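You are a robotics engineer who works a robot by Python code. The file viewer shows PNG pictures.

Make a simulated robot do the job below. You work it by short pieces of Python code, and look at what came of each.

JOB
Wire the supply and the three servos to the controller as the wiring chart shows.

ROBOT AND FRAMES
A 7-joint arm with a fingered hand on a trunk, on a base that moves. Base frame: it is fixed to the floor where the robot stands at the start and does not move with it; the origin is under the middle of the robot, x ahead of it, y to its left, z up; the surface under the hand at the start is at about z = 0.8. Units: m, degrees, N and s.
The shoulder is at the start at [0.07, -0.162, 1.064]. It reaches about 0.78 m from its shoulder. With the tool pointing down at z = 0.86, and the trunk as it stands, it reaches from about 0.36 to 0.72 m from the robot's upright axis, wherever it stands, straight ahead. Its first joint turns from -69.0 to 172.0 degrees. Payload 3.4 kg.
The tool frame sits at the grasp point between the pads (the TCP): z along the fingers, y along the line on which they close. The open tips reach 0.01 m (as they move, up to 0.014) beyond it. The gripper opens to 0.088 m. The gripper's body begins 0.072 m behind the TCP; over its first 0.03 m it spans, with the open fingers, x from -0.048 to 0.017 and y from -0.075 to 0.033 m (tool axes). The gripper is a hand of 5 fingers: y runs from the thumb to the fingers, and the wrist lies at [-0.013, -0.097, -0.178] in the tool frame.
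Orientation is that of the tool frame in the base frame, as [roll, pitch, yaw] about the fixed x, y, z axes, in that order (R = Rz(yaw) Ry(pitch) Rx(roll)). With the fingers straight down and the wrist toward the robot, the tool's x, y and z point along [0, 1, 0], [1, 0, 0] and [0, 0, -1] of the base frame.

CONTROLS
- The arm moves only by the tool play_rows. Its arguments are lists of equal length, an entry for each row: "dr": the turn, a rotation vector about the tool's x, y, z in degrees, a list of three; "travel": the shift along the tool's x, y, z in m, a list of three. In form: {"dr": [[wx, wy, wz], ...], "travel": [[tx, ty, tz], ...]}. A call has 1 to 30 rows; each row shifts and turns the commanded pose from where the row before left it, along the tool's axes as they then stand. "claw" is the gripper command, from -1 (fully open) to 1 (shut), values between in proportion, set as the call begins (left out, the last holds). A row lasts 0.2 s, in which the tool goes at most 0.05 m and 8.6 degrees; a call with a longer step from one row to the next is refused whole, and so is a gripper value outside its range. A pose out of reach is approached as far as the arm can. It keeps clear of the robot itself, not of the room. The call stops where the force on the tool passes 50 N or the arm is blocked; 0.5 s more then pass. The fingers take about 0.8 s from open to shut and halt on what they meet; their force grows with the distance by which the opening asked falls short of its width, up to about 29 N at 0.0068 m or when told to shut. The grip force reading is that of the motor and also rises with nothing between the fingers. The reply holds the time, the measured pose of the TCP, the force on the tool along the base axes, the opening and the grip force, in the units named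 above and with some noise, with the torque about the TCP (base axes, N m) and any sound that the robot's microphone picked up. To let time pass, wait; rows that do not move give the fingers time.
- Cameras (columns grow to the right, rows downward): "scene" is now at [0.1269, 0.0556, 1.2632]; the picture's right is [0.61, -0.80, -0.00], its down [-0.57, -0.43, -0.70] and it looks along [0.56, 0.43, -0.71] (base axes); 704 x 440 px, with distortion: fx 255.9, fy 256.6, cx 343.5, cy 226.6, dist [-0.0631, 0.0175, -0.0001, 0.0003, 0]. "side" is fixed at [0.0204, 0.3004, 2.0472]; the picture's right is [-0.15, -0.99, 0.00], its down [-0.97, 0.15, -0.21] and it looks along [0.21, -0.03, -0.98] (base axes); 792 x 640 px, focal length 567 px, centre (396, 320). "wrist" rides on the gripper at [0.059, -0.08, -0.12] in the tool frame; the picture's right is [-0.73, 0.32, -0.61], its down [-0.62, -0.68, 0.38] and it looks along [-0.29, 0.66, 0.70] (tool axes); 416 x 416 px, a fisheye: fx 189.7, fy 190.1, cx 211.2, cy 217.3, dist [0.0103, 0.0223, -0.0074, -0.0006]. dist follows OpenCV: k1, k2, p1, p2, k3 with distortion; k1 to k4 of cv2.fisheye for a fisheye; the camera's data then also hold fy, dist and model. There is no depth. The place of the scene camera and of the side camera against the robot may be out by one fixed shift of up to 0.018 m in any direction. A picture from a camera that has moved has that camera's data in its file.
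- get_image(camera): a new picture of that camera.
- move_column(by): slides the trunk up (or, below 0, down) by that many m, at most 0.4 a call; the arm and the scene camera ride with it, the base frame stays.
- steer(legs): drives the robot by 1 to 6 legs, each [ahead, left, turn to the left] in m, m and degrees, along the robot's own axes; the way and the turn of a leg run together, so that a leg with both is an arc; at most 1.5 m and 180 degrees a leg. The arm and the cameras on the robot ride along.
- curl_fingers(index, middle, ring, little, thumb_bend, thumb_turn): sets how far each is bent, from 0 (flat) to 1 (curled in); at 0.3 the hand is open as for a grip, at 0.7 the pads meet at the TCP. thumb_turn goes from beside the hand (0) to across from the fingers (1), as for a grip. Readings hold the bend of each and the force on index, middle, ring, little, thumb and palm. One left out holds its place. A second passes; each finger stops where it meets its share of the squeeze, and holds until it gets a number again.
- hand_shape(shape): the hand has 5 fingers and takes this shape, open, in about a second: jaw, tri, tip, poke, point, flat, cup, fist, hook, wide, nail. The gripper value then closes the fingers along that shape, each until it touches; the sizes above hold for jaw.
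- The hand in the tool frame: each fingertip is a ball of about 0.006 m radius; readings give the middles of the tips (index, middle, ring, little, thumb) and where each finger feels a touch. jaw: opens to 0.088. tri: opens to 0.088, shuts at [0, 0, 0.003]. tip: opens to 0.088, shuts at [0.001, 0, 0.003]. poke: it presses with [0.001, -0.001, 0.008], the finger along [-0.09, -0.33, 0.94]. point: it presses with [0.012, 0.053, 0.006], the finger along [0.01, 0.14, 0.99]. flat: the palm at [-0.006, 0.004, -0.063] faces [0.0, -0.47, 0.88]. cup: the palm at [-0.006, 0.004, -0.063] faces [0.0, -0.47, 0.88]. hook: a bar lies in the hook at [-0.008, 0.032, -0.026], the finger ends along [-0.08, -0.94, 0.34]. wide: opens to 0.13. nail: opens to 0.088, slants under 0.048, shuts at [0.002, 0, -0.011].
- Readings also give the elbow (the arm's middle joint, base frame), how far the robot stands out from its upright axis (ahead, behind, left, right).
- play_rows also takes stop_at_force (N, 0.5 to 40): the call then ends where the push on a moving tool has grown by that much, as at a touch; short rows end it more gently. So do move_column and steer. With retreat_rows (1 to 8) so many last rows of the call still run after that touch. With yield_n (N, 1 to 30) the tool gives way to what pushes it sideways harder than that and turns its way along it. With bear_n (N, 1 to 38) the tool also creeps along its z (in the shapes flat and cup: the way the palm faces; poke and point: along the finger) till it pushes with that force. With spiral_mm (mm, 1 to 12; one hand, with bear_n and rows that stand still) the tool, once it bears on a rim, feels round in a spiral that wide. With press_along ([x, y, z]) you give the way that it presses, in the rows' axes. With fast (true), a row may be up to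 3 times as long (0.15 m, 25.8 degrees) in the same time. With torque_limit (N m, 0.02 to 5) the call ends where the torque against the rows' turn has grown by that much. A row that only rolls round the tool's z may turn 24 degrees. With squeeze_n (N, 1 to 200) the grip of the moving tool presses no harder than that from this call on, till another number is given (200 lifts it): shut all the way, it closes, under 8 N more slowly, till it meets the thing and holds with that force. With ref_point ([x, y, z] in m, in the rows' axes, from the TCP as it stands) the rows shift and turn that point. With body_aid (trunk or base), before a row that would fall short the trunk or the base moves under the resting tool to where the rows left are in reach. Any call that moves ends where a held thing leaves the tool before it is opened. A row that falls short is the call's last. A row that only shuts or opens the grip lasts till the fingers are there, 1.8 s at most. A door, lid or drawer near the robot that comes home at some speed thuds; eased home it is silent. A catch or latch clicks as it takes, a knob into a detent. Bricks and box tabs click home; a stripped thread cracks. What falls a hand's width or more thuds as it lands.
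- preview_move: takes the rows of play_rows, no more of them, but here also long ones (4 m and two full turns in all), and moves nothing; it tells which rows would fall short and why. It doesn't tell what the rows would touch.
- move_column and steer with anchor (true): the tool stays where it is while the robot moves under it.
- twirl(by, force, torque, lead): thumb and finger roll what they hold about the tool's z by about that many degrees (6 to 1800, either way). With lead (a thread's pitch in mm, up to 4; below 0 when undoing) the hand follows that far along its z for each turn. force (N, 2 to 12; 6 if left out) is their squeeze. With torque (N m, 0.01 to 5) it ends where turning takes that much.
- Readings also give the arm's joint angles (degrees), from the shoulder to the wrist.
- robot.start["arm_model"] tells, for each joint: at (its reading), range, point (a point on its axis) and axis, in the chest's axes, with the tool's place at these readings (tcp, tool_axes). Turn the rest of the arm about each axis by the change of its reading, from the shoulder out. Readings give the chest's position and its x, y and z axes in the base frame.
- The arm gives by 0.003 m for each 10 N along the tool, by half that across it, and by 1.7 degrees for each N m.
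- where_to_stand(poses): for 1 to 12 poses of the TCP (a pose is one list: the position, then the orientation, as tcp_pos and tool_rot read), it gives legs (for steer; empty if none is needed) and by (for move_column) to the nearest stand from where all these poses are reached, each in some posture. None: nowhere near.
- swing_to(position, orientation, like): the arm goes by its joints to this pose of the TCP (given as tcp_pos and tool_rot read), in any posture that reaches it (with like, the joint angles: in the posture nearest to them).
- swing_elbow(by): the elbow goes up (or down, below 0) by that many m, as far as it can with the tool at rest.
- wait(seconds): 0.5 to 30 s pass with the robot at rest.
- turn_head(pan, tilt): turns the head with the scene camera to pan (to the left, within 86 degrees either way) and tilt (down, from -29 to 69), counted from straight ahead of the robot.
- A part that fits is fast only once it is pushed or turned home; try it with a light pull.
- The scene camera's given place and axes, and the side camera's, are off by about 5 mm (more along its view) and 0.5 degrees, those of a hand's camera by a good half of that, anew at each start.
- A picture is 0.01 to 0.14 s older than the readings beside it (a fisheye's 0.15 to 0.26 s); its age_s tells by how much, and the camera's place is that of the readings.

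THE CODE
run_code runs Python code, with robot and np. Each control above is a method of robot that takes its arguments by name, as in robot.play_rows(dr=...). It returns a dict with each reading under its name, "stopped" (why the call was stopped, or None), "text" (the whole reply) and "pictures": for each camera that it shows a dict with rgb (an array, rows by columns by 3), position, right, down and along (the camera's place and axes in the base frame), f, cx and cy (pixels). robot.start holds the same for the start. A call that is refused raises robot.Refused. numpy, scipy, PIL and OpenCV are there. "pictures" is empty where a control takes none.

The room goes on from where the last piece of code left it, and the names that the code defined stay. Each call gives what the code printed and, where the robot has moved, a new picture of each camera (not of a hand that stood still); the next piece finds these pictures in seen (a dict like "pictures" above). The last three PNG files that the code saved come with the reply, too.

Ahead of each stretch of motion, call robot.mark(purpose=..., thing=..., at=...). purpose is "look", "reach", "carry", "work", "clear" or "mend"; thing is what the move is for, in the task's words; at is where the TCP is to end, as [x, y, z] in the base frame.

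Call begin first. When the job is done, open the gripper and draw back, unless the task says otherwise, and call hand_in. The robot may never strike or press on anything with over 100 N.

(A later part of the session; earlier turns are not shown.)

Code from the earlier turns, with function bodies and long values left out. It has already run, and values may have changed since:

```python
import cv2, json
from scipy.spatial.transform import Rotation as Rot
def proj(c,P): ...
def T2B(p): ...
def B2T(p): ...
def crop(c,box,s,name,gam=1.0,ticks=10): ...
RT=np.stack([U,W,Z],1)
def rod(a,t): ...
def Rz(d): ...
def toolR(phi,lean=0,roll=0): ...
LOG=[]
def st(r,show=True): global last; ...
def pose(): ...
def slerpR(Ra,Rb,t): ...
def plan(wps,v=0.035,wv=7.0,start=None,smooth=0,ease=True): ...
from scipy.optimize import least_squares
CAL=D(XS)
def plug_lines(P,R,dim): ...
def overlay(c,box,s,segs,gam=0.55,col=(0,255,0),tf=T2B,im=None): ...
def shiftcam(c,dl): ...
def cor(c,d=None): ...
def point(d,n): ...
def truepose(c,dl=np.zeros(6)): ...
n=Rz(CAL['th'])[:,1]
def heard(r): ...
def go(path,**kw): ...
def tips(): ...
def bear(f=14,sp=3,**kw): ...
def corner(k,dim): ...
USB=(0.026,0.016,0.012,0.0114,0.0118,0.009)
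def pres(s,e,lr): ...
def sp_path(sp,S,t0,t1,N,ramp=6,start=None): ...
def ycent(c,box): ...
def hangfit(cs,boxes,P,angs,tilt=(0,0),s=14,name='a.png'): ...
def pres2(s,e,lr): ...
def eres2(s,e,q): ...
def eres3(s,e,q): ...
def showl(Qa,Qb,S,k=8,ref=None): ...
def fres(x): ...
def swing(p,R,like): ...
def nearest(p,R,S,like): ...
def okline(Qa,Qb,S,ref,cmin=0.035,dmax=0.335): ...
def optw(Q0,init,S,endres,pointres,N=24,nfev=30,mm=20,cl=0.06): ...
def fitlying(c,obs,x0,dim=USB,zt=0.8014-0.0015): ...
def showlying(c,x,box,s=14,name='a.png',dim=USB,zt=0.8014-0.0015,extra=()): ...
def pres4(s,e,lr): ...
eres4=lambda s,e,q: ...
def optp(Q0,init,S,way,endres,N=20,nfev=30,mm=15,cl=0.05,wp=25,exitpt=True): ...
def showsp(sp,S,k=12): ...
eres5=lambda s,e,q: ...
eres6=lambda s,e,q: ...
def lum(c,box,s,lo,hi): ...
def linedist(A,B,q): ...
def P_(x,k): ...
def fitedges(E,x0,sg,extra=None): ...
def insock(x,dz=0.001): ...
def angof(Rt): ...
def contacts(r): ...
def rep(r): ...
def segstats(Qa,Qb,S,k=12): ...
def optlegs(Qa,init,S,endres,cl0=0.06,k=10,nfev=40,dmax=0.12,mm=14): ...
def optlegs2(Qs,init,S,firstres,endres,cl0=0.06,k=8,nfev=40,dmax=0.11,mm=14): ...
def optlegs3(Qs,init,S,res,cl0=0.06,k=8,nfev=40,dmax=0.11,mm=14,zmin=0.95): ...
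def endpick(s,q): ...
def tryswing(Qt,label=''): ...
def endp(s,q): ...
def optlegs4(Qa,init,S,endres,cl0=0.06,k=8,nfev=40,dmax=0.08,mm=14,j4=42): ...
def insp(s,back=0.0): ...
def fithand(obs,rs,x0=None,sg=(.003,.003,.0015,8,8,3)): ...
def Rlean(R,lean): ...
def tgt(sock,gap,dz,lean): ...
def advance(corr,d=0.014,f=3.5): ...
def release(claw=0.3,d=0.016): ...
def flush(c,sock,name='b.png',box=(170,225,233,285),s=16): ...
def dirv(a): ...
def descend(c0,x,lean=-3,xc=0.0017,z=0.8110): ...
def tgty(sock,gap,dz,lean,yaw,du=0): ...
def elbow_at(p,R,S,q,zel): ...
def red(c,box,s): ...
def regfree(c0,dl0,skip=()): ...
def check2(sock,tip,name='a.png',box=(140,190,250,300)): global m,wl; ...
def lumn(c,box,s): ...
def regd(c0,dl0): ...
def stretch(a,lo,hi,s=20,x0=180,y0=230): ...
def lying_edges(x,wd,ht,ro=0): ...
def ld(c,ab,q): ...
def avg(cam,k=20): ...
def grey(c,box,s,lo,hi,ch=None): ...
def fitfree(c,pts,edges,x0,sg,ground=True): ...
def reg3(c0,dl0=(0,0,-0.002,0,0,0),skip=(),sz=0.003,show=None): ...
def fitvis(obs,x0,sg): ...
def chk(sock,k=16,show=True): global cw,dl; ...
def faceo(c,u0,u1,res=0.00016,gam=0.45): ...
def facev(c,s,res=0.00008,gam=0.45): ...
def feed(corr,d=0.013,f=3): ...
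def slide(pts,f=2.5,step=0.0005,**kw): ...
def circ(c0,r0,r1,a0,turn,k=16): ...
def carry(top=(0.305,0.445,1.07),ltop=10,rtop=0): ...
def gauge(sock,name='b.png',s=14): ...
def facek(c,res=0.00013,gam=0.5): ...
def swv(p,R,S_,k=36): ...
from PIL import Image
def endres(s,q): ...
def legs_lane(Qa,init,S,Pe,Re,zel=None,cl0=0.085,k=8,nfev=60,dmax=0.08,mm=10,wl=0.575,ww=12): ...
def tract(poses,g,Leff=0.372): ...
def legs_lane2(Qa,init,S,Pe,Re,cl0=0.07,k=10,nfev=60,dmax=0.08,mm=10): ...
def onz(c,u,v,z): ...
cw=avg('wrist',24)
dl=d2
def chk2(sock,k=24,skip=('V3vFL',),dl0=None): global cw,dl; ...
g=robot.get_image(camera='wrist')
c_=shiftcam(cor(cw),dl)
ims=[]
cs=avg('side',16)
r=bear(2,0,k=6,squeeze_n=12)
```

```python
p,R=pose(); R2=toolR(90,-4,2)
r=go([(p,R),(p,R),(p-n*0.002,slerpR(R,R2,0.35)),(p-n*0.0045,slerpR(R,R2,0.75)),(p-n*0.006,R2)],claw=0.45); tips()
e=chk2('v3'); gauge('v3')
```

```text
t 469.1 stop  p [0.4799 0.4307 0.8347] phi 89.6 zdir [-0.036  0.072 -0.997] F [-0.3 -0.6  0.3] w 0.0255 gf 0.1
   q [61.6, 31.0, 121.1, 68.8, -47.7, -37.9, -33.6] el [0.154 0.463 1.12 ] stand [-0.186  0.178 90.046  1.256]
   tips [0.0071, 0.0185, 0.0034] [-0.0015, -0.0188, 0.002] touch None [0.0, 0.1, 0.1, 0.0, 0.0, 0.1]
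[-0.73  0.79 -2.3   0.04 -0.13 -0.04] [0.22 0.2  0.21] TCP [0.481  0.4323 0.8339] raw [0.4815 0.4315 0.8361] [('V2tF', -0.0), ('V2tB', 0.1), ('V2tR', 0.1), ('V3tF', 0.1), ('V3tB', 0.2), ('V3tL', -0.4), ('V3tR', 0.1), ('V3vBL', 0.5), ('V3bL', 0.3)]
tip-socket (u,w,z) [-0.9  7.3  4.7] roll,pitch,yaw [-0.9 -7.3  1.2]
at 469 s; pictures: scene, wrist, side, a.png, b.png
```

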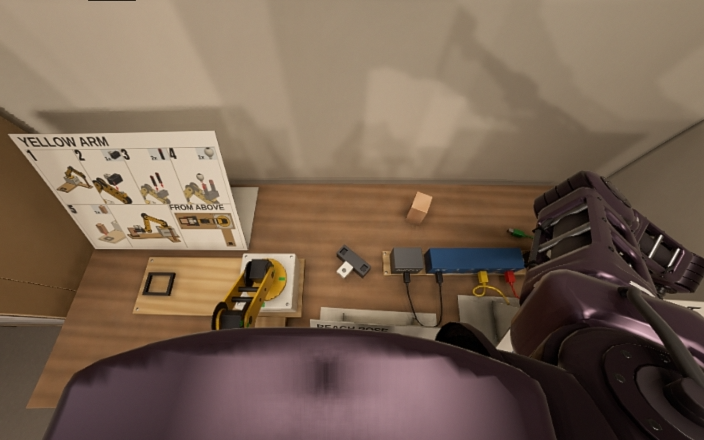

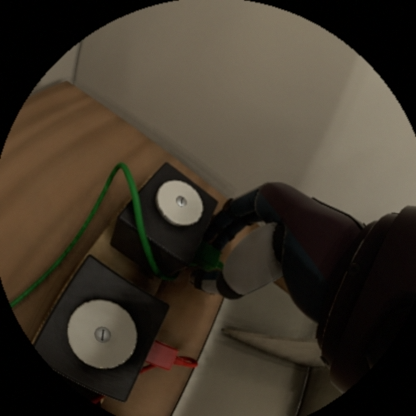

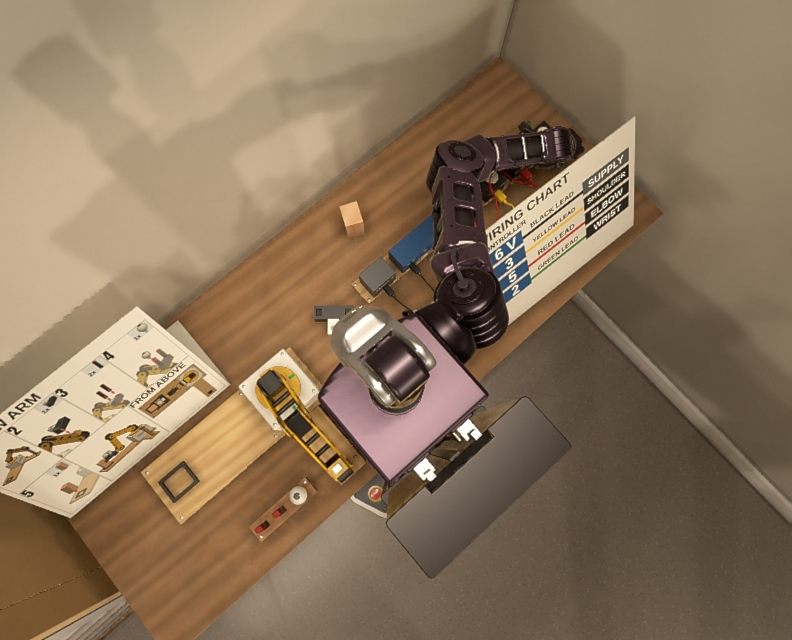

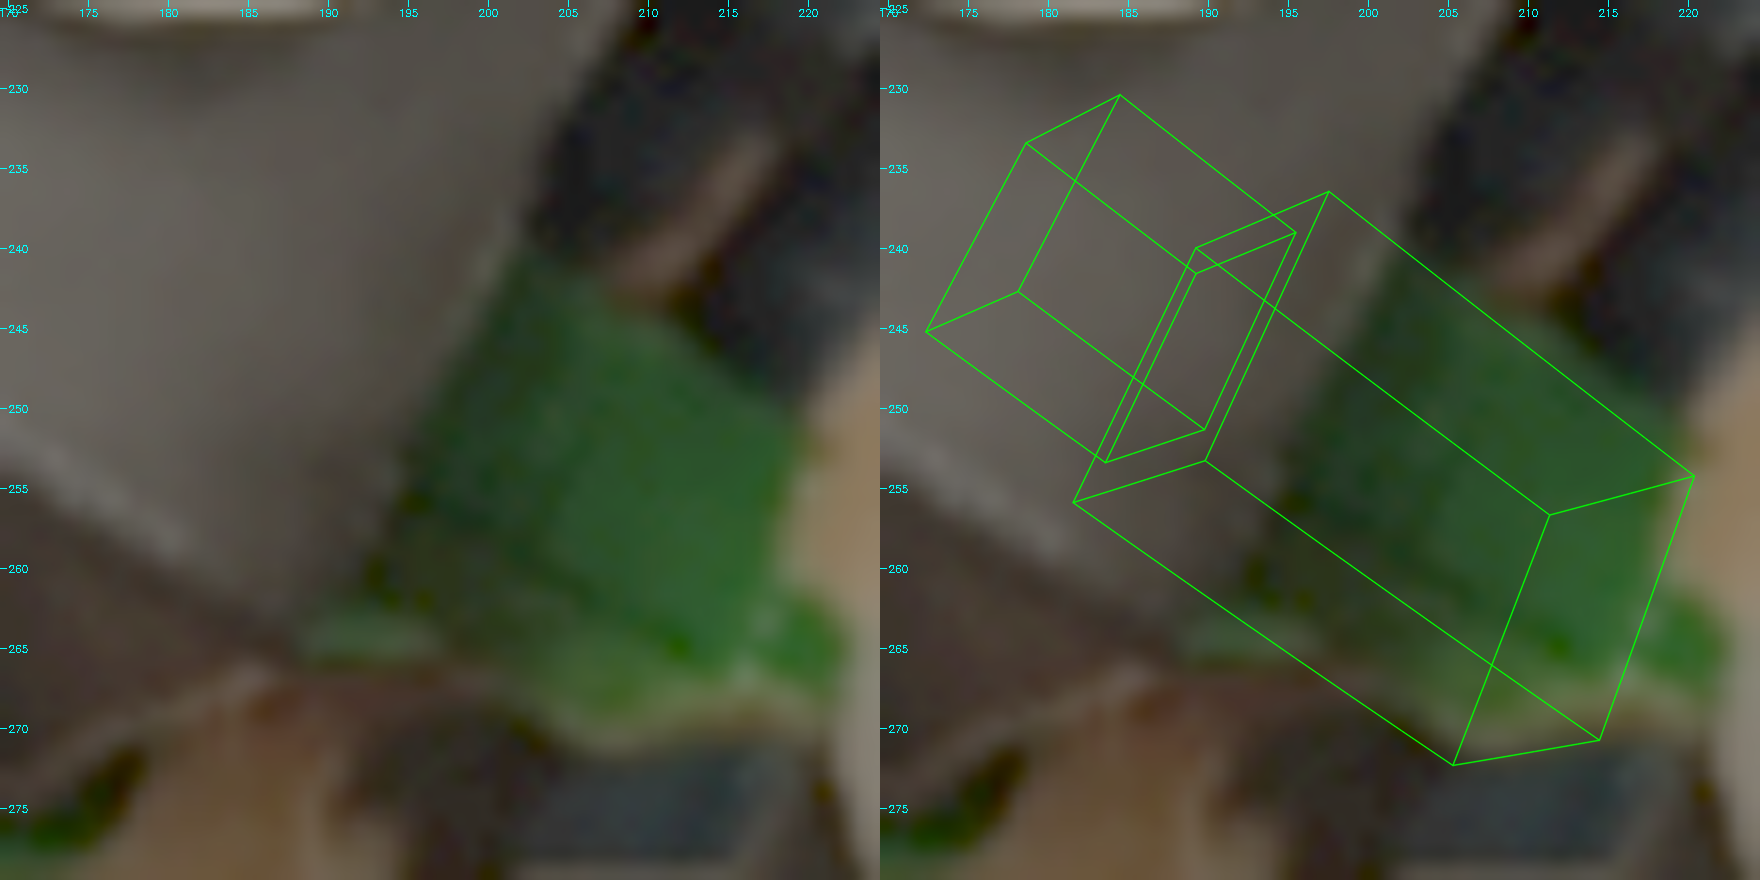

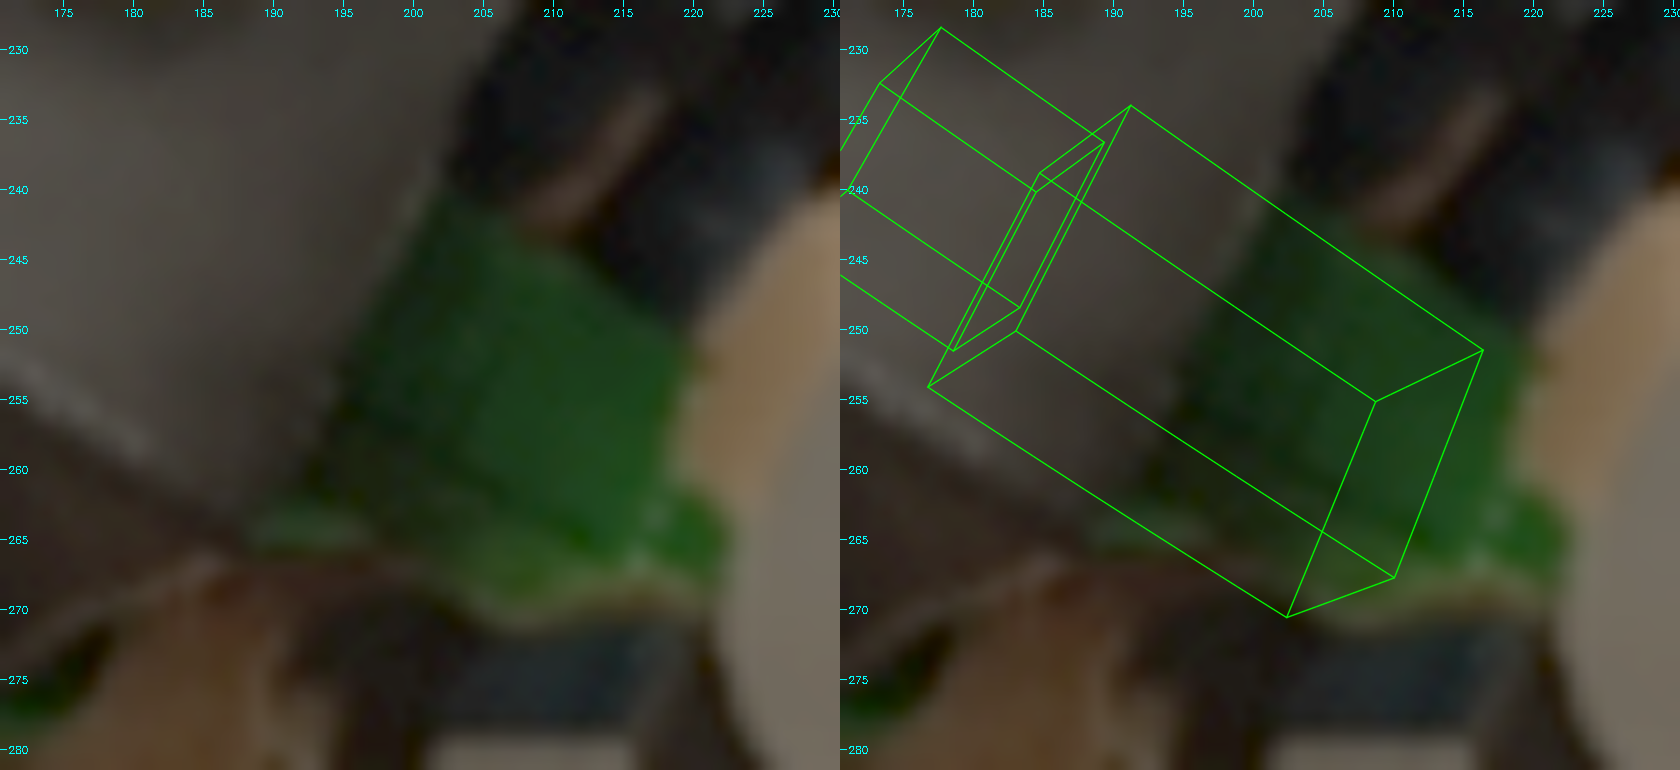

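```python
cw=avg('wrist',60); dl=reg3(cw,dl0=tuple(dl),sz=0.002,skip=('V3vFL',))
f=cw['f32']; box=(180,230,232,282); s=19
def big(img,box,s):
    x0,y0,x1,y1=box; im=cv2.resize(img[y0:y1,x0:x1],None,fx=s,fy=s,interpolation=cv2.INTER_CUBIC); im=np.clip(im,0,255).astype(np.uint8)
    if im.ndim==2: im=np.dstack([im]*3).copy()
    for x in range(int(np.ceil(x0/5))*5,x1,5): X=int((x-x0+.5)*s); cv2.line(im,(X,0),(X,6),(0,255,255),1); cv2.putText(im,str(x),(X-10,16),0,0.35,(0,255,255),1)
    for y in range(int(np.ceil(y0/5))*5,y1,5): Y=int((y-y0+.5)*s); cv2.line(im,(0,Y),(6,Y),(0,255,255),1); cv2.putText(im,str(y),(8,Y+4),0,0.35,(0,255,255),1)
    return im
lum=f@np.array([.3,.59,.11]); gr=f[...,1]-0.5*(f[...,0]+f[...,2])
Image.fromarray(np.hstack([big(255*np.clip(f/90,0,1)**0.5,box,s),big(np.clip(np.log(lum+1)-np.log(4),0,3)*95,box,s)])).save('a.png')
```

```text
[-0.73  0.82 -2.43  0.04 -0.14 -0.01] [0.23 0.2  0.22] TCP [0.481  0.4324 0.8338] raw [0.4815 0.4315 0.8361] [('V2tF', -0.0), ('V2tB', 0.1), ('V2tR', 0.1), ('V3tB', 0.2), ('V3tL', -0.5), ('V3tR', 0.2), ('V3vBL', 0.4), ('V3bL', 0.3)]
at 469 s; pictures: a.png
```

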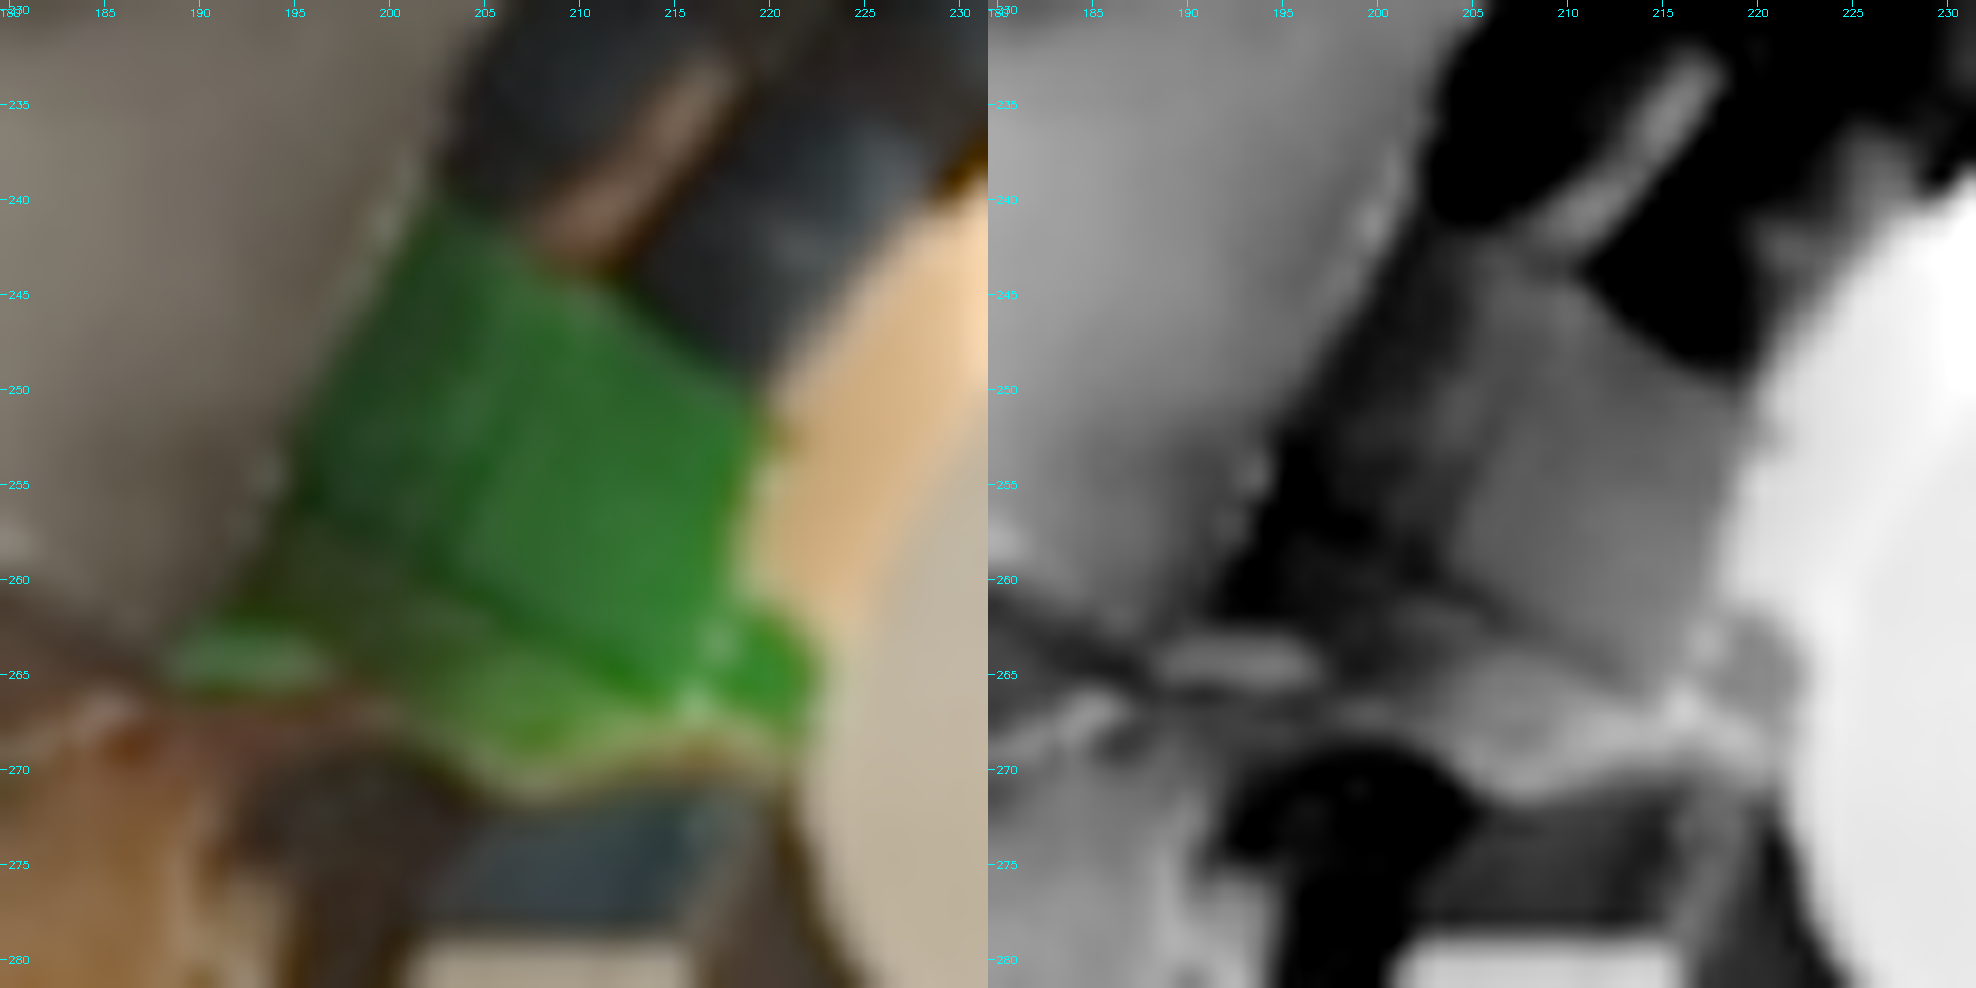

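```python
c_=shiftcam(cor(cw),dl); P0=point(CAL,'v3')
pts=[(('b',-1,-1,1),(220.9,251.2)),(('b',-1,1,1),(215.0,267.4)),(('b',-1,1,-1),(207.2,271.0))]
eds=[(('b',1,-1,1),('b',-1,-1,1),(203,240.2)),(('b',1,-1,1),('b',-1,-1,1),(210,244.3)),(('b',1,1,1),('b',-1,1,1),(198,257.2)),(('b',1,1,1),('b',-1,1,1),(205,261.1)),(('b',1,1,1),('b',-1,1,1),(211,264.9))]
def fitsock(c_,P0,pts,eds,sg=(1,5,1,6,6,4)):
    "x: offset of the body's front centre (u,w,z mm), yaw, pitch (nose up), roll"
    def PR(x):
        R_=Rz(90+CAL['th']+x[3])@rod(np.array([0,1.,0]),np.radians(-x[4]))@rod(np.array([1.,0,0]),np.radians(x[5])); return P0+x[:3]*1e-3-R_[:,0]*USB[0]/2,R_
    def f(x):
        P,R_=PR(x); W=lambda k:T2B(P+R_@corner(k,USB))
        return np.r_[np.ravel([(proj(c_,W(k)[None])[0]-q)/0.6 for k,q in pts]),[ld(c_,[W(a),W(b)],q)/0.5 for a,b,q in eds],(x-[0,-2,0.5,0,0,0])/np.array(sg)]
    s=least_squares(f,np.array([0,-2,0.5,0,0,0.])); e=np.sqrt(np.diag(np.linalg.inv(s.jac.T@s.jac))); P,R_=PR(s.x)
    print('front',s.x[:3].round(1),'yaw,pitch,roll',s.x[3:].round(1),'+-',e.round(1),'cost %.1f'%s.cost,'centre',((P-P0)*1000).round(1)); return P,R_
P,R_=fitsock(c_,P0,pts,eds); fitsock(c_,P0,pts,eds,sg=(1,5,1,1,8,4)); fitsock(c_,P0,pts,eds,sg=(1,5,1,8,1,4)); fitsock(c_,P0,pts,eds,sg=(3,5,3,1,1,4))
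Image.fromarray(overlay(c_,box,19,plug_lines(P,R_,USB),gam=0.38)).save('a.png')
pt,Rt=truepose(cw,dl); print('plug centre in tool',(Rt.T@(P-pt)).round(4))
```

```text
front [ 0.7 -2.9  0.9] yaw,pitch,roll [ 1.2 -2.5  1.8] +- [0.6 0.6 0.8 1.8 2.9 1.6] cost 1.1 centre [  1.1 -15.9   1.5]
front [ 0.8 -2.8  0.9] yaw,pitch,roll [ 0.2 -3.8  1.9] +- [0.6 0.6 0.8 0.9 2.3 1.6] cost 1.2 centre [  1.  -15.7   1.8]
front [ 0.8 -3.2  1. ] yaw,pitch,roll [ 2.2 -0.3  1.7] +- [0.6 0.5 0.8 1.2 1.  1.6] cost 1.4 centre [  1.4 -16.2   1. ]
front [ 1.4 -3.3  0.8] yaw,pitch,roll [ 0.7 -0.5  1.7] +- [1.2 1.  1.9 0.8 0.9 1.7] cost 1.7 centre [  1.6 -16.3   0.9]
plug centre in tool [0.0037 0.     0.0029]
at 469 s; pictures: a.png
```

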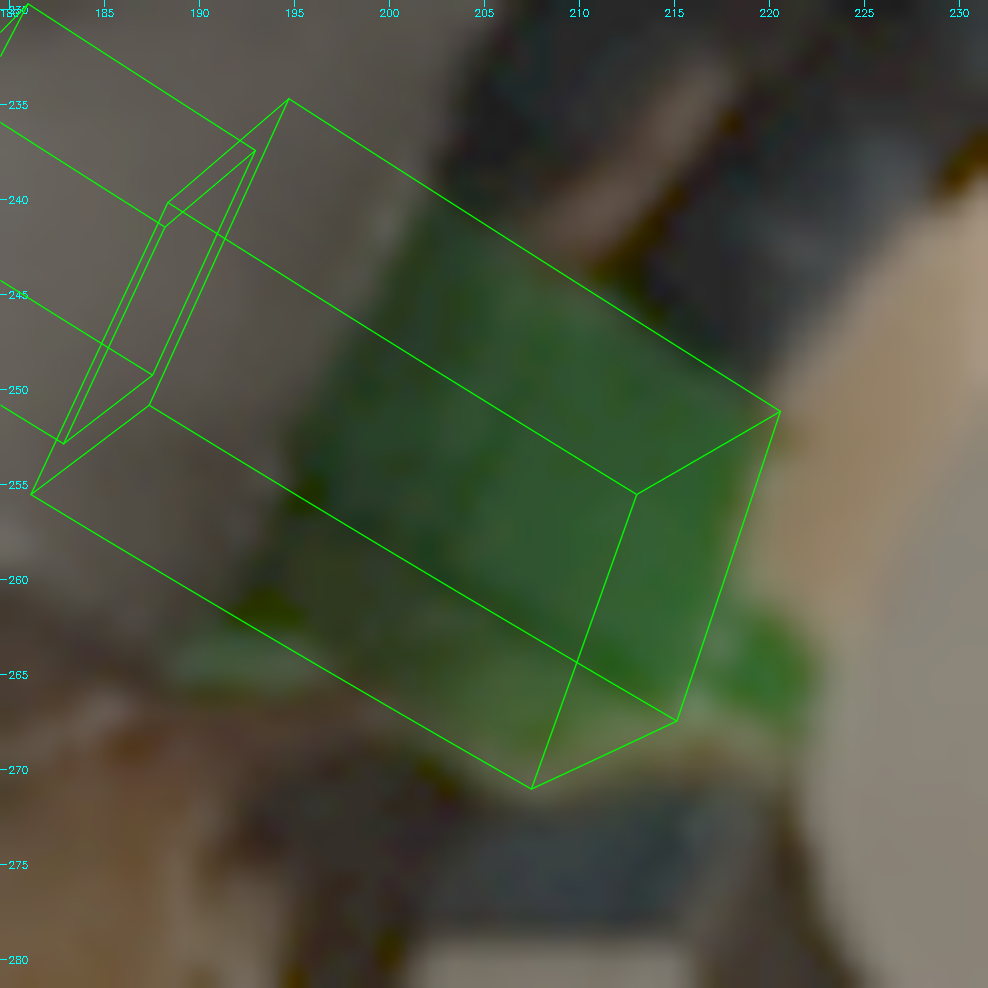

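```python
R2=toolR(95,-2.5,2); p2=np.array([0.4818,0.4343,0.8338])
robot.mark(purpose='reach',thing='green lead plug in the WRIST servo',at=T2B(p2).tolist())
r=go(plan([(p2,R2)],start=(pt,Rt),v=0.002,wv=3),squeeze_n=22); tips(); print(r['bend'],r['fingertips'])
r=robot.curl_fingers(index=0.35,middle=0.85,thumb_bend=0.85); st(r); tips(); print(r['bend'],r['fingertips'],r['wrist_torque'],heard(r))
e=chk2('v3'); gauge('v3')
```

```text
t 469.9 stop  p [0.4817 0.4329 0.8367] phi 94.5 zdir [-0.041  0.037 -0.998] F [ 1.  -0.1  0.2] w 0.0255 gf 0.0
   q [60.3, 31.2, 119.6, 67.8, -46.5, -40.1, -37.3] el [0.154 0.459 1.117] stand [-0.186  0.177 90.046  1.256]
   tips [0.0071, 0.0185, 0.0034] [-0.0015, -0.0188, 0.002] touch None [0.0, 0.0, 0.0, 0.0, 0.0, 0.0]
[0.59, 0.59, 0.95, 0.96, 0.58, 1.0] [[0.0071, 0.0185, 0.0034], [-0.0065, 0.0175, 0.0026], [-0.0205, -0.0049, -0.0469], [-0.0304, -0.0065, -0.0519], [-0.0015, -0.0188, 0.002]]
t 471.0 stop None p [0.4781 0.4323 0.8349] phi 95.0 zdir [-0.04   0.04  -0.998] F [-5.6 -1.4 -0.1] w 0.038 gf 13.6
   q [60.1, 30.7, 119.7, 68.3, -45.4, -40.2, -38.3] el [0.152 0.46  1.118] stand [-0.186  0.176 90.05   1.256]
   tips [0.0054, 0.0435, 0.003] [-0.0005, -0.0099, 0.0021] touch [None, [-0.0101, 0.01, 0.0024], None, None, [-0.0001, -0.0055, 0.0008]] [0.0, 10.3, 0.1, 0.0, 17.1, 0.0]
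[0.36, 0.65, 0.95, 0.96, 0.65, 1.0] [[0.0054, 0.0435, 0.003], [-0.0099, 0.013, 0.0019], [-0.0205, -0.0049, -0.0469], [-0.0304, -0.0065, -0.0519], [-0.0005, -0.0099, 0.0021]] [-0.01, 0.02, 0.16] []
[ 0.01  1.14 -1.38  0.01  0.02 -0.07] [0.19 0.2  0.17] TCP [0.4793 0.4339 0.8344] raw [0.4793 0.4329 0.8358] [('V2tF', 0.5), ('V2tB', -1.1), ('V2tL', 0.6), ('V2tR', -0.2), ('V3tB', 0.5), ('V3tL', -0.4), ('V3tR', -0.1), ('V3vBL', 0.2), ('V3bL', 0.3)]
tip-socket (u,w,z) [-5.1  8.6  4.3] roll,pitch,yaw [-0.6 -5.6  6.5]
at 471 s; pictures: scene, wrist, side, a.png, b.png
```

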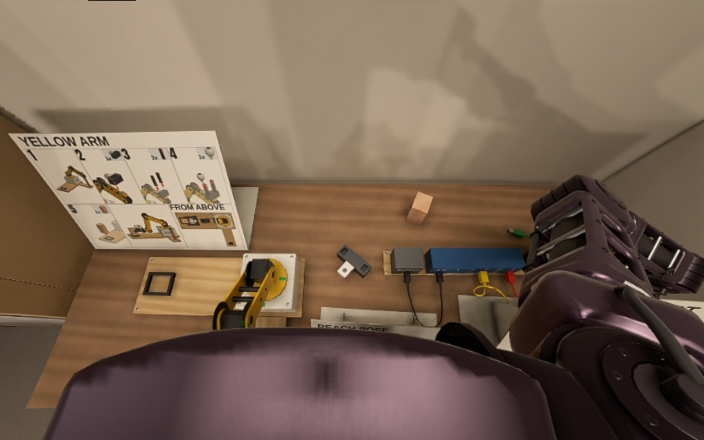

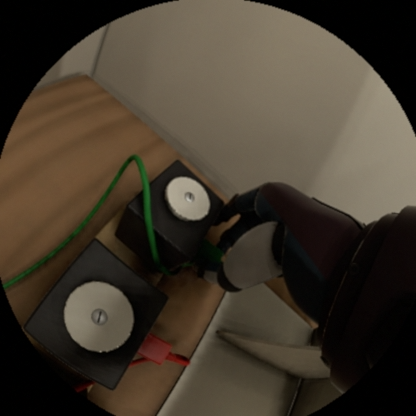

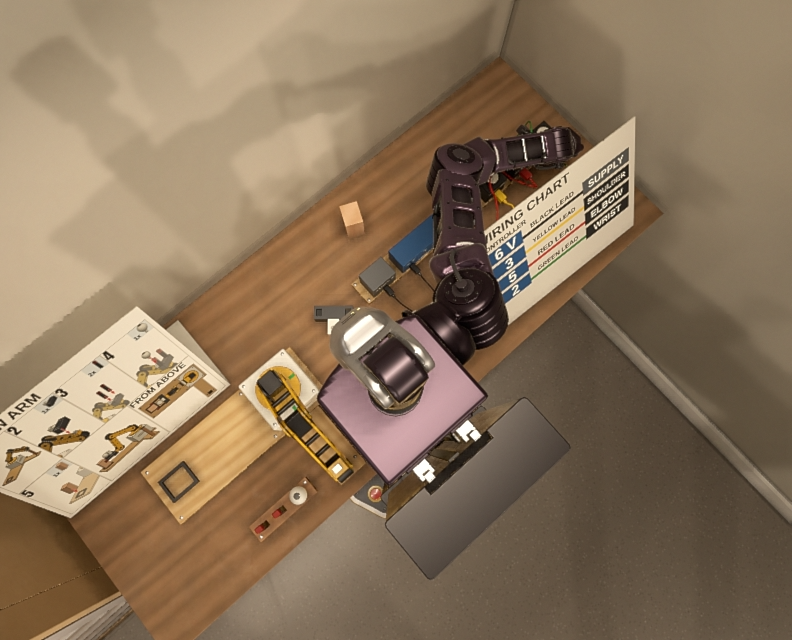

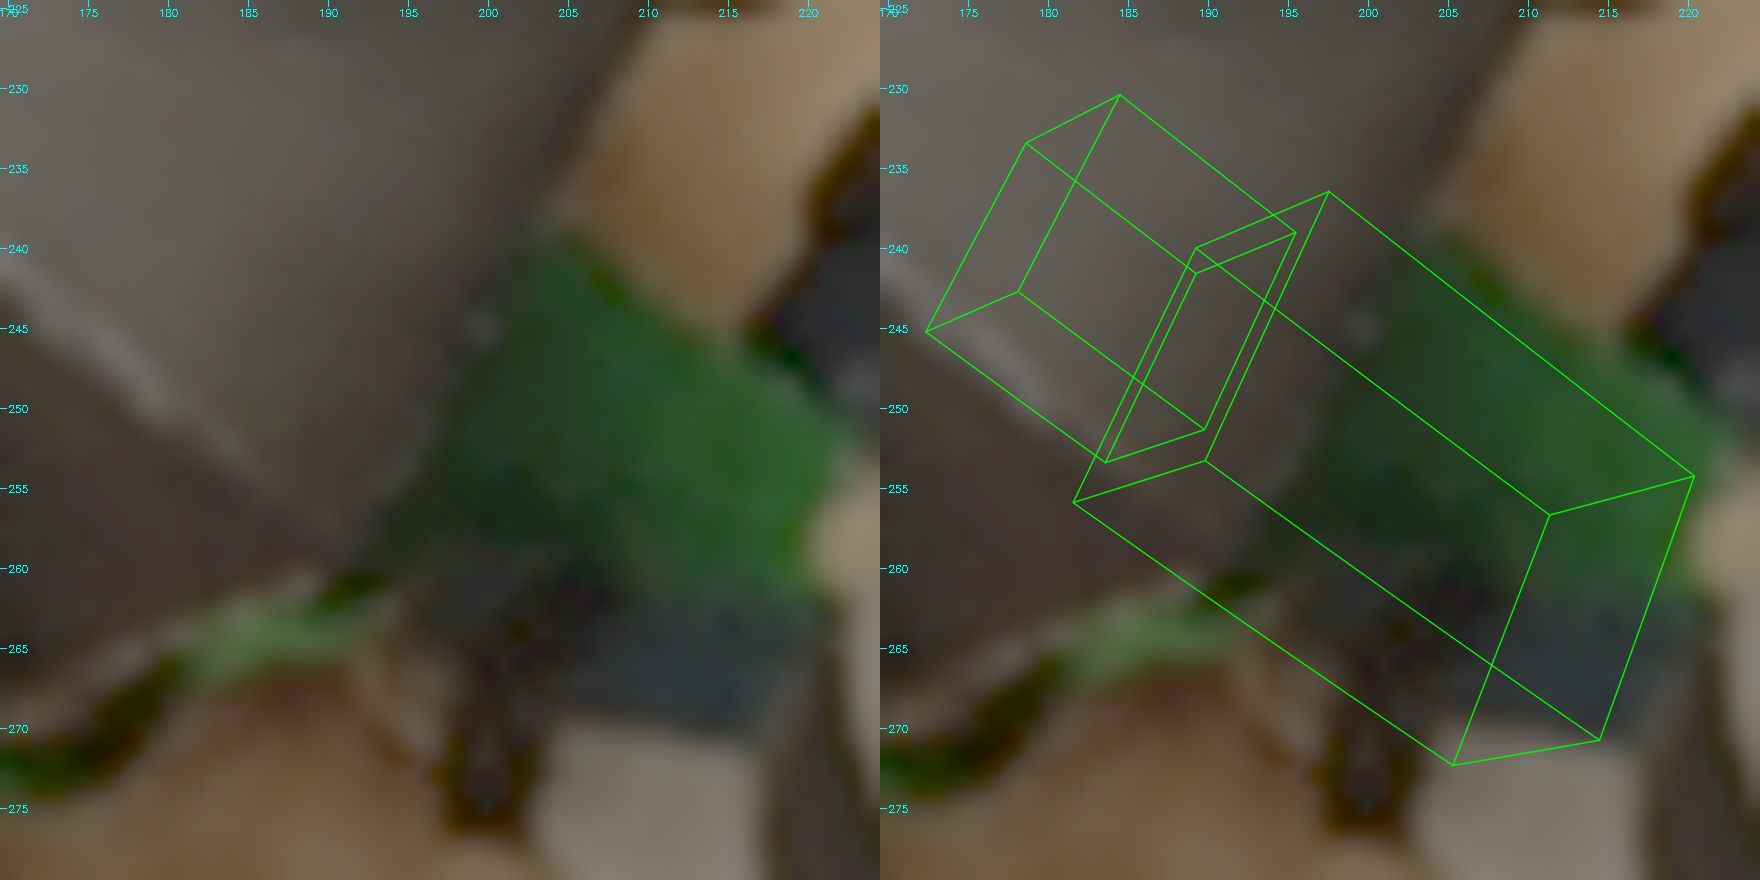

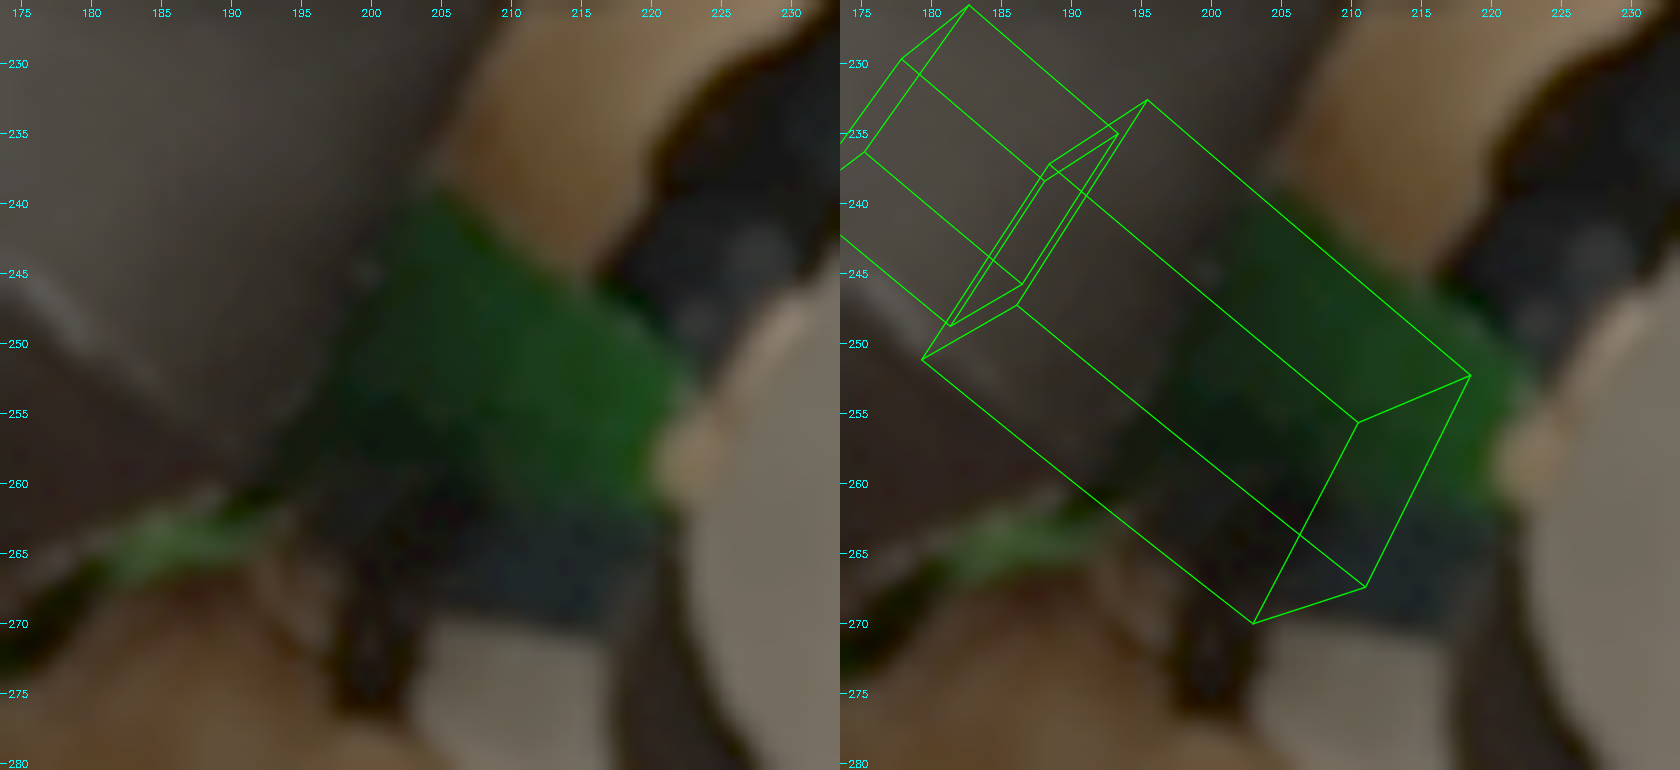

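```python
robot.mark(purpose='work',thing='green lead plug into the WRIST servo',at=T2B(pose()[0]+n*0.004).tolist())
r=slide([(-0.8,0),(-1.5,0)]+[(-1.5,0)]*6,f=18,step=0.001); tips(); print(r['wrist_torque'],r['fingertips'][1],[l for l in r['text'].split('\n') if 'mean' in l])
e=chk2('v3'); gauge('v3')
```

```text
t 472.8 stop  p [0.4783 0.4386 0.8358] phi 94.6 zdir [-0.034  0.032 -0.999] F [ -8.  -15.9   0.4] w 0.0401 gf 13.9
   q [60.6, 30.3, 119.4, 66.9, -48.3, -38.4, -35.3] el [0.149 0.46  1.117] stand [-0.187  0.173 90.03   1.256]
   moved [0.2 6.3 0.9] []
   tips [0.0054, 0.0449, 0.0024] [-0.0056, -0.0097, 0.0014] touch [None, [-0.0113, 0.0099, 0.0018], None, None, [-0.0057, -0.0058, 0.0012]] [0.0, 9.3, 0.0, 0.1, 18.6, 0.0]
[-0.01, 0.03, 0.01] [-0.0116, 0.013, 0.0017] ['mean force: [-15.02, -0.38, 0.03]']
[-0.67  0.37 -2.73  0.06  0.04 -0.04] [0.21 0.2  0.17] TCP [0.4796 0.4399 0.8343] raw [0.4804 0.4394 0.8371] [('V2tF', 0.0), ('V2tB', 0.2), ('V2tL', -0.0), ('V2tR', 0.3), ('V3tB', 0.2), ('V3tR', 0.0), ('V3vBL', 0.6), ('V3bL', -0.1)]
tip-socket (u,w,z) [-4.5 14.6  4. ] roll,pitch,yaw [-0.7 -5.2  6.1]
at 473 s; pictures: scene, wrist, side, a.png, b.png
```

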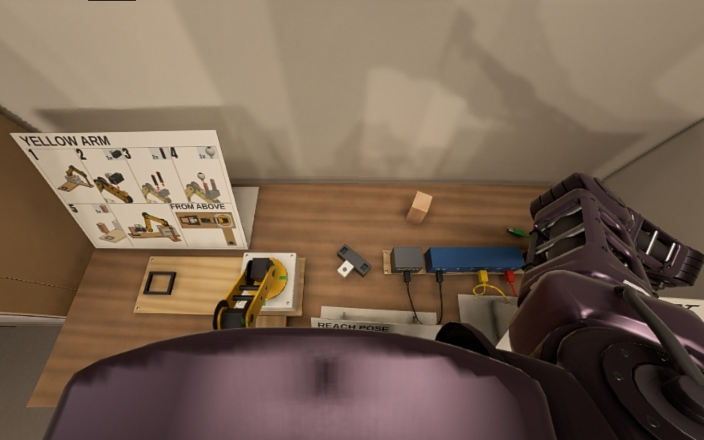

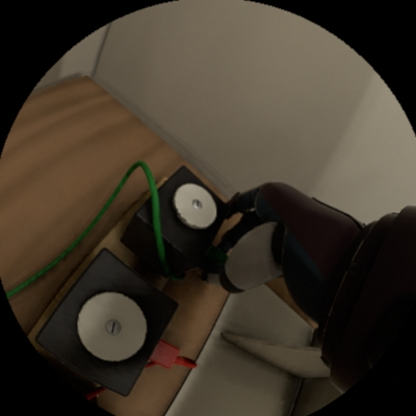

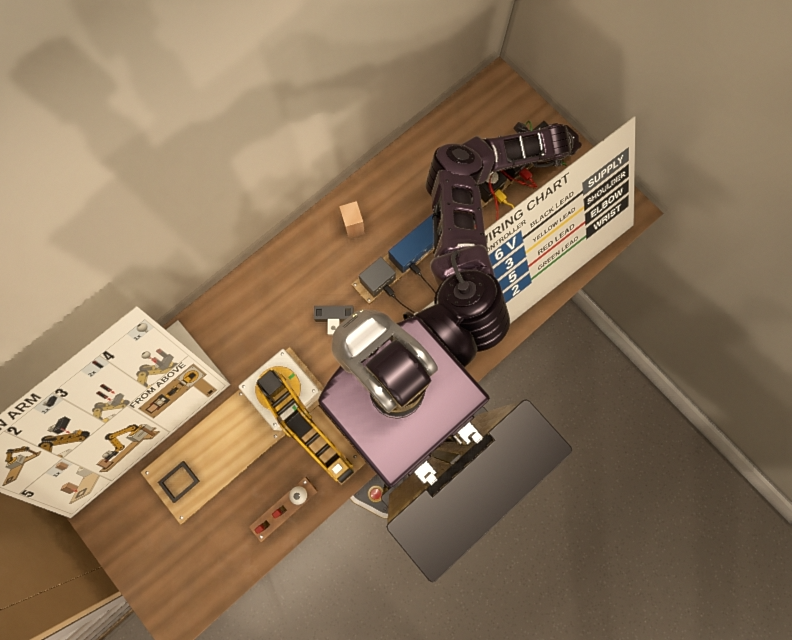

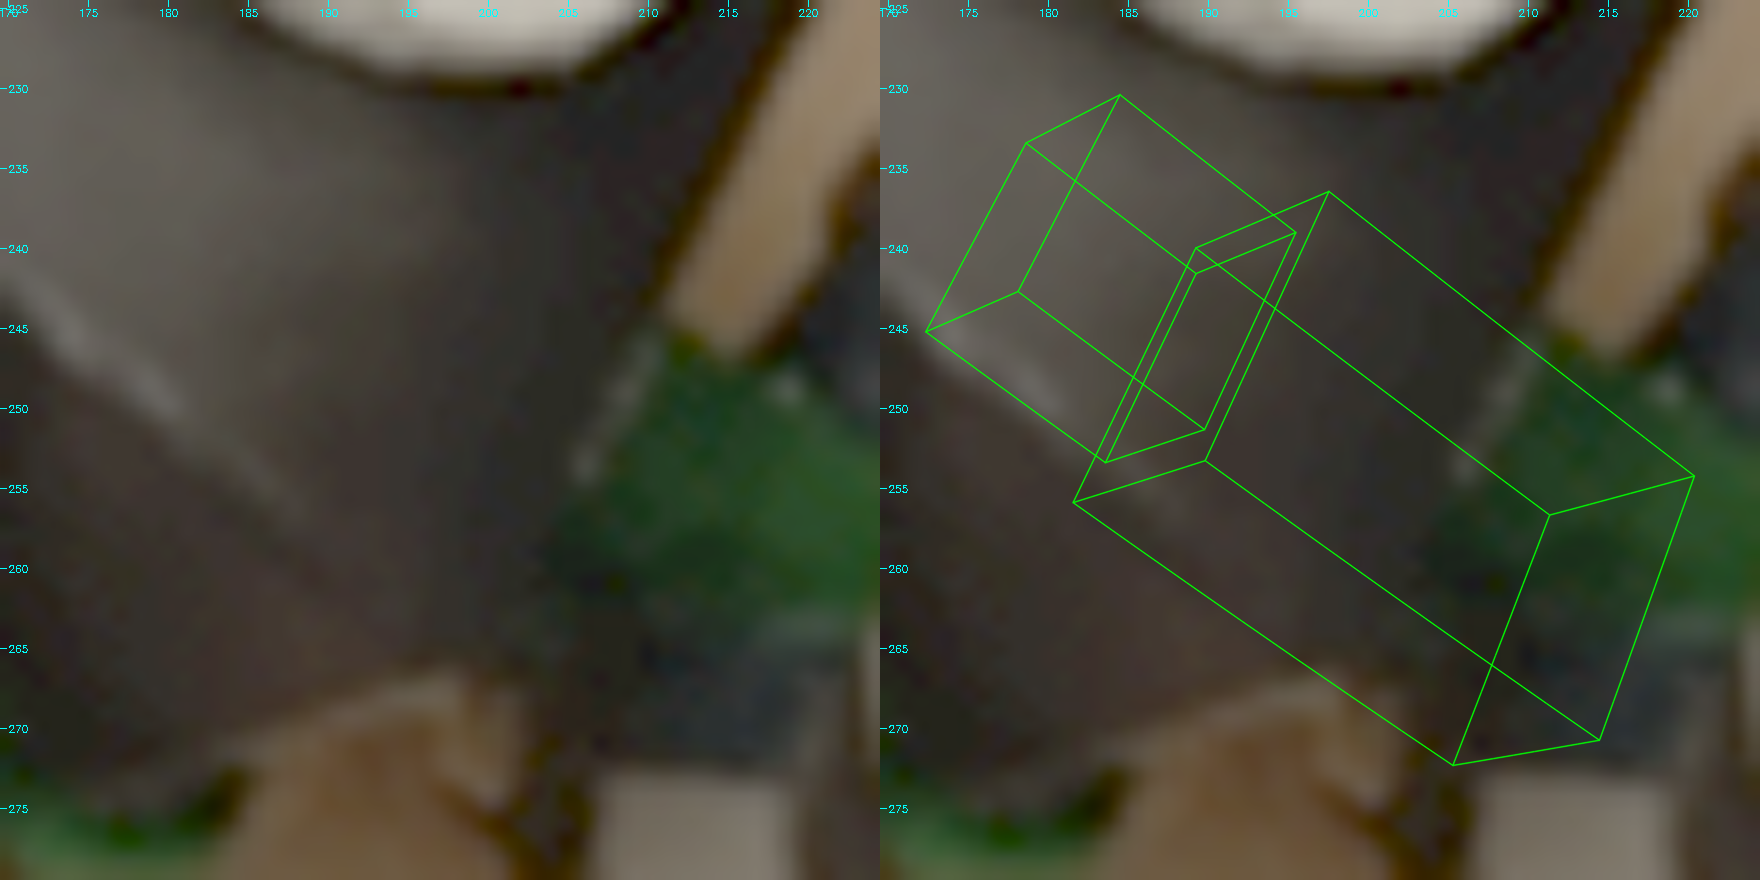

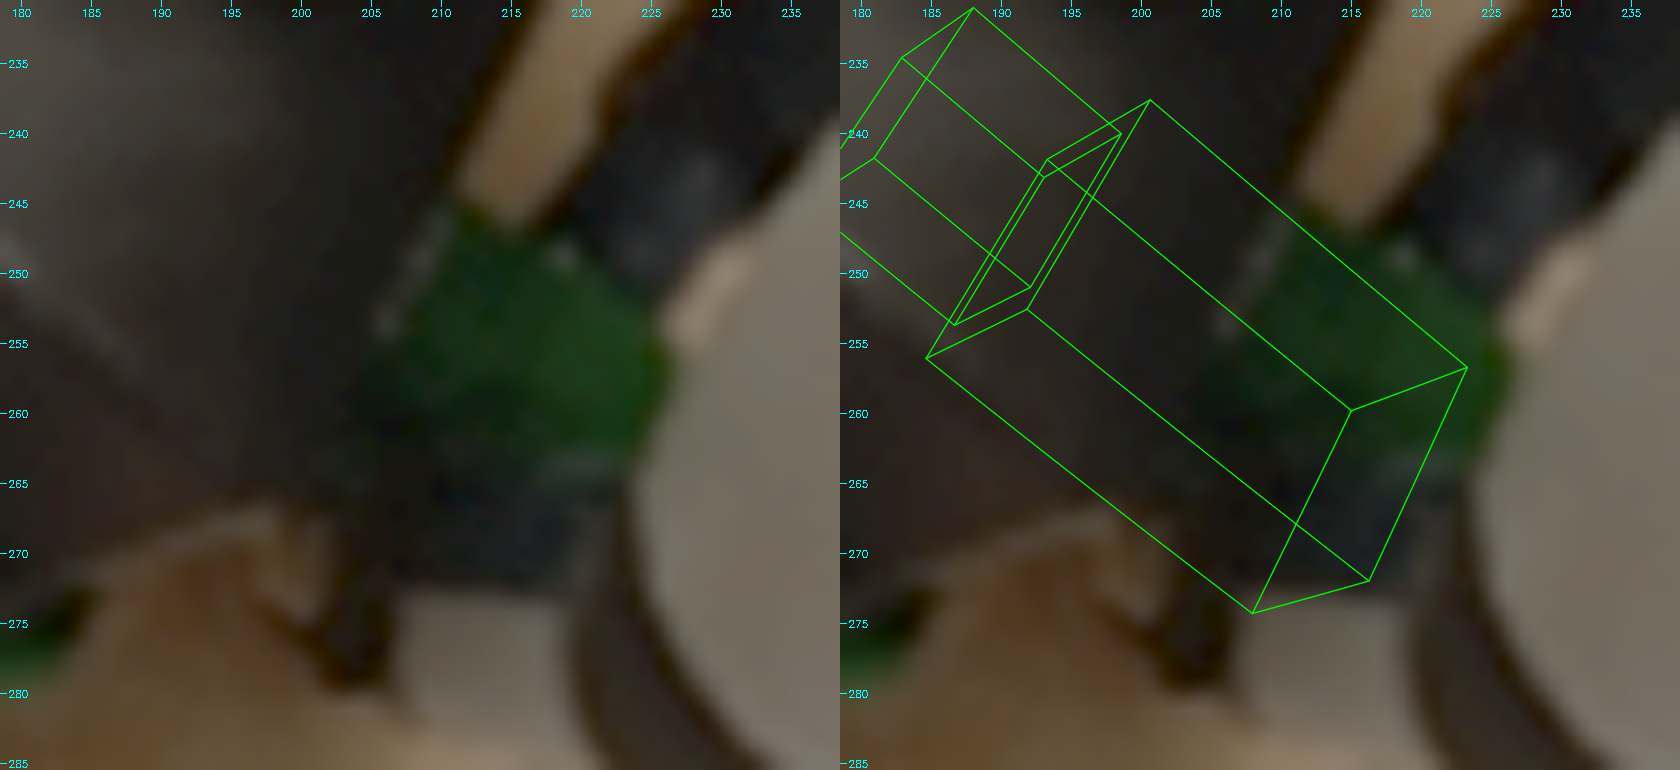

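```python
r=slide([(-1,0),(-2,0),(-3,0),(-3.5,0)]+[(-3.5,0)]*3,f=18,step=0.001); tips(); print(r['wrist_torque'],r['fingertips'][1],[l for l in r['text'].split('\n') if 'mean' in l])
e=chk2('v3'); gauge('v3')
```

```text
t 474.4 stop  p [0.4763 0.4445 0.8364] phi 94.5 zdir [-0.037  0.03  -0.999] F [ -3.6 -13.4   0.1] w 0.0391 gf 12.1
   q [61.2, 29.5, 119.0, 67.3, -48.8, -38.0, -34.6] el [0.149 0.466 1.123] stand [-0.186  0.174 90.03   1.256]
    ['heard: snap']
   moved [-2.   5.9  0.6] []
   tips [0.0054, 0.0449, 0.0024] [-0.0037, -0.0093, 0.0009] touch [None, [-0.0096, 0.0096, 0.0015], None, None, [-0.0033, -0.0052, 0.001]] [0.0, 10.5, 0.1, 0.0, 14.6, 0.0]
[0.0, 0.0, 0.02] [-0.0107, 0.0145, 0.0022] ['mean force: [-13.95, -4.1, -0.38]']
[-0.9   0.28 -1.37  0.04 -0.07 -0.08] [0.21 0.2  0.18] TCP [0.477  0.4456 0.8348] raw [0.4779 0.4454 0.8361] [('V2tF', 0.0), ('V2tB', 0.2), ('V2tL', 0.1), ('V2tR', -0.2), ('V3tB', 0.2), ('V3tR', 0.1), ('V3vBL', 0.4), ('V3bL', 0.1)]
tip-socket (u,w,z) [-7.1 20.4  4.5] roll,pitch,yaw [-0.8 -5.1  6.1]
at 474 s; pictures: scene, wrist, side, a.png, b.png
```

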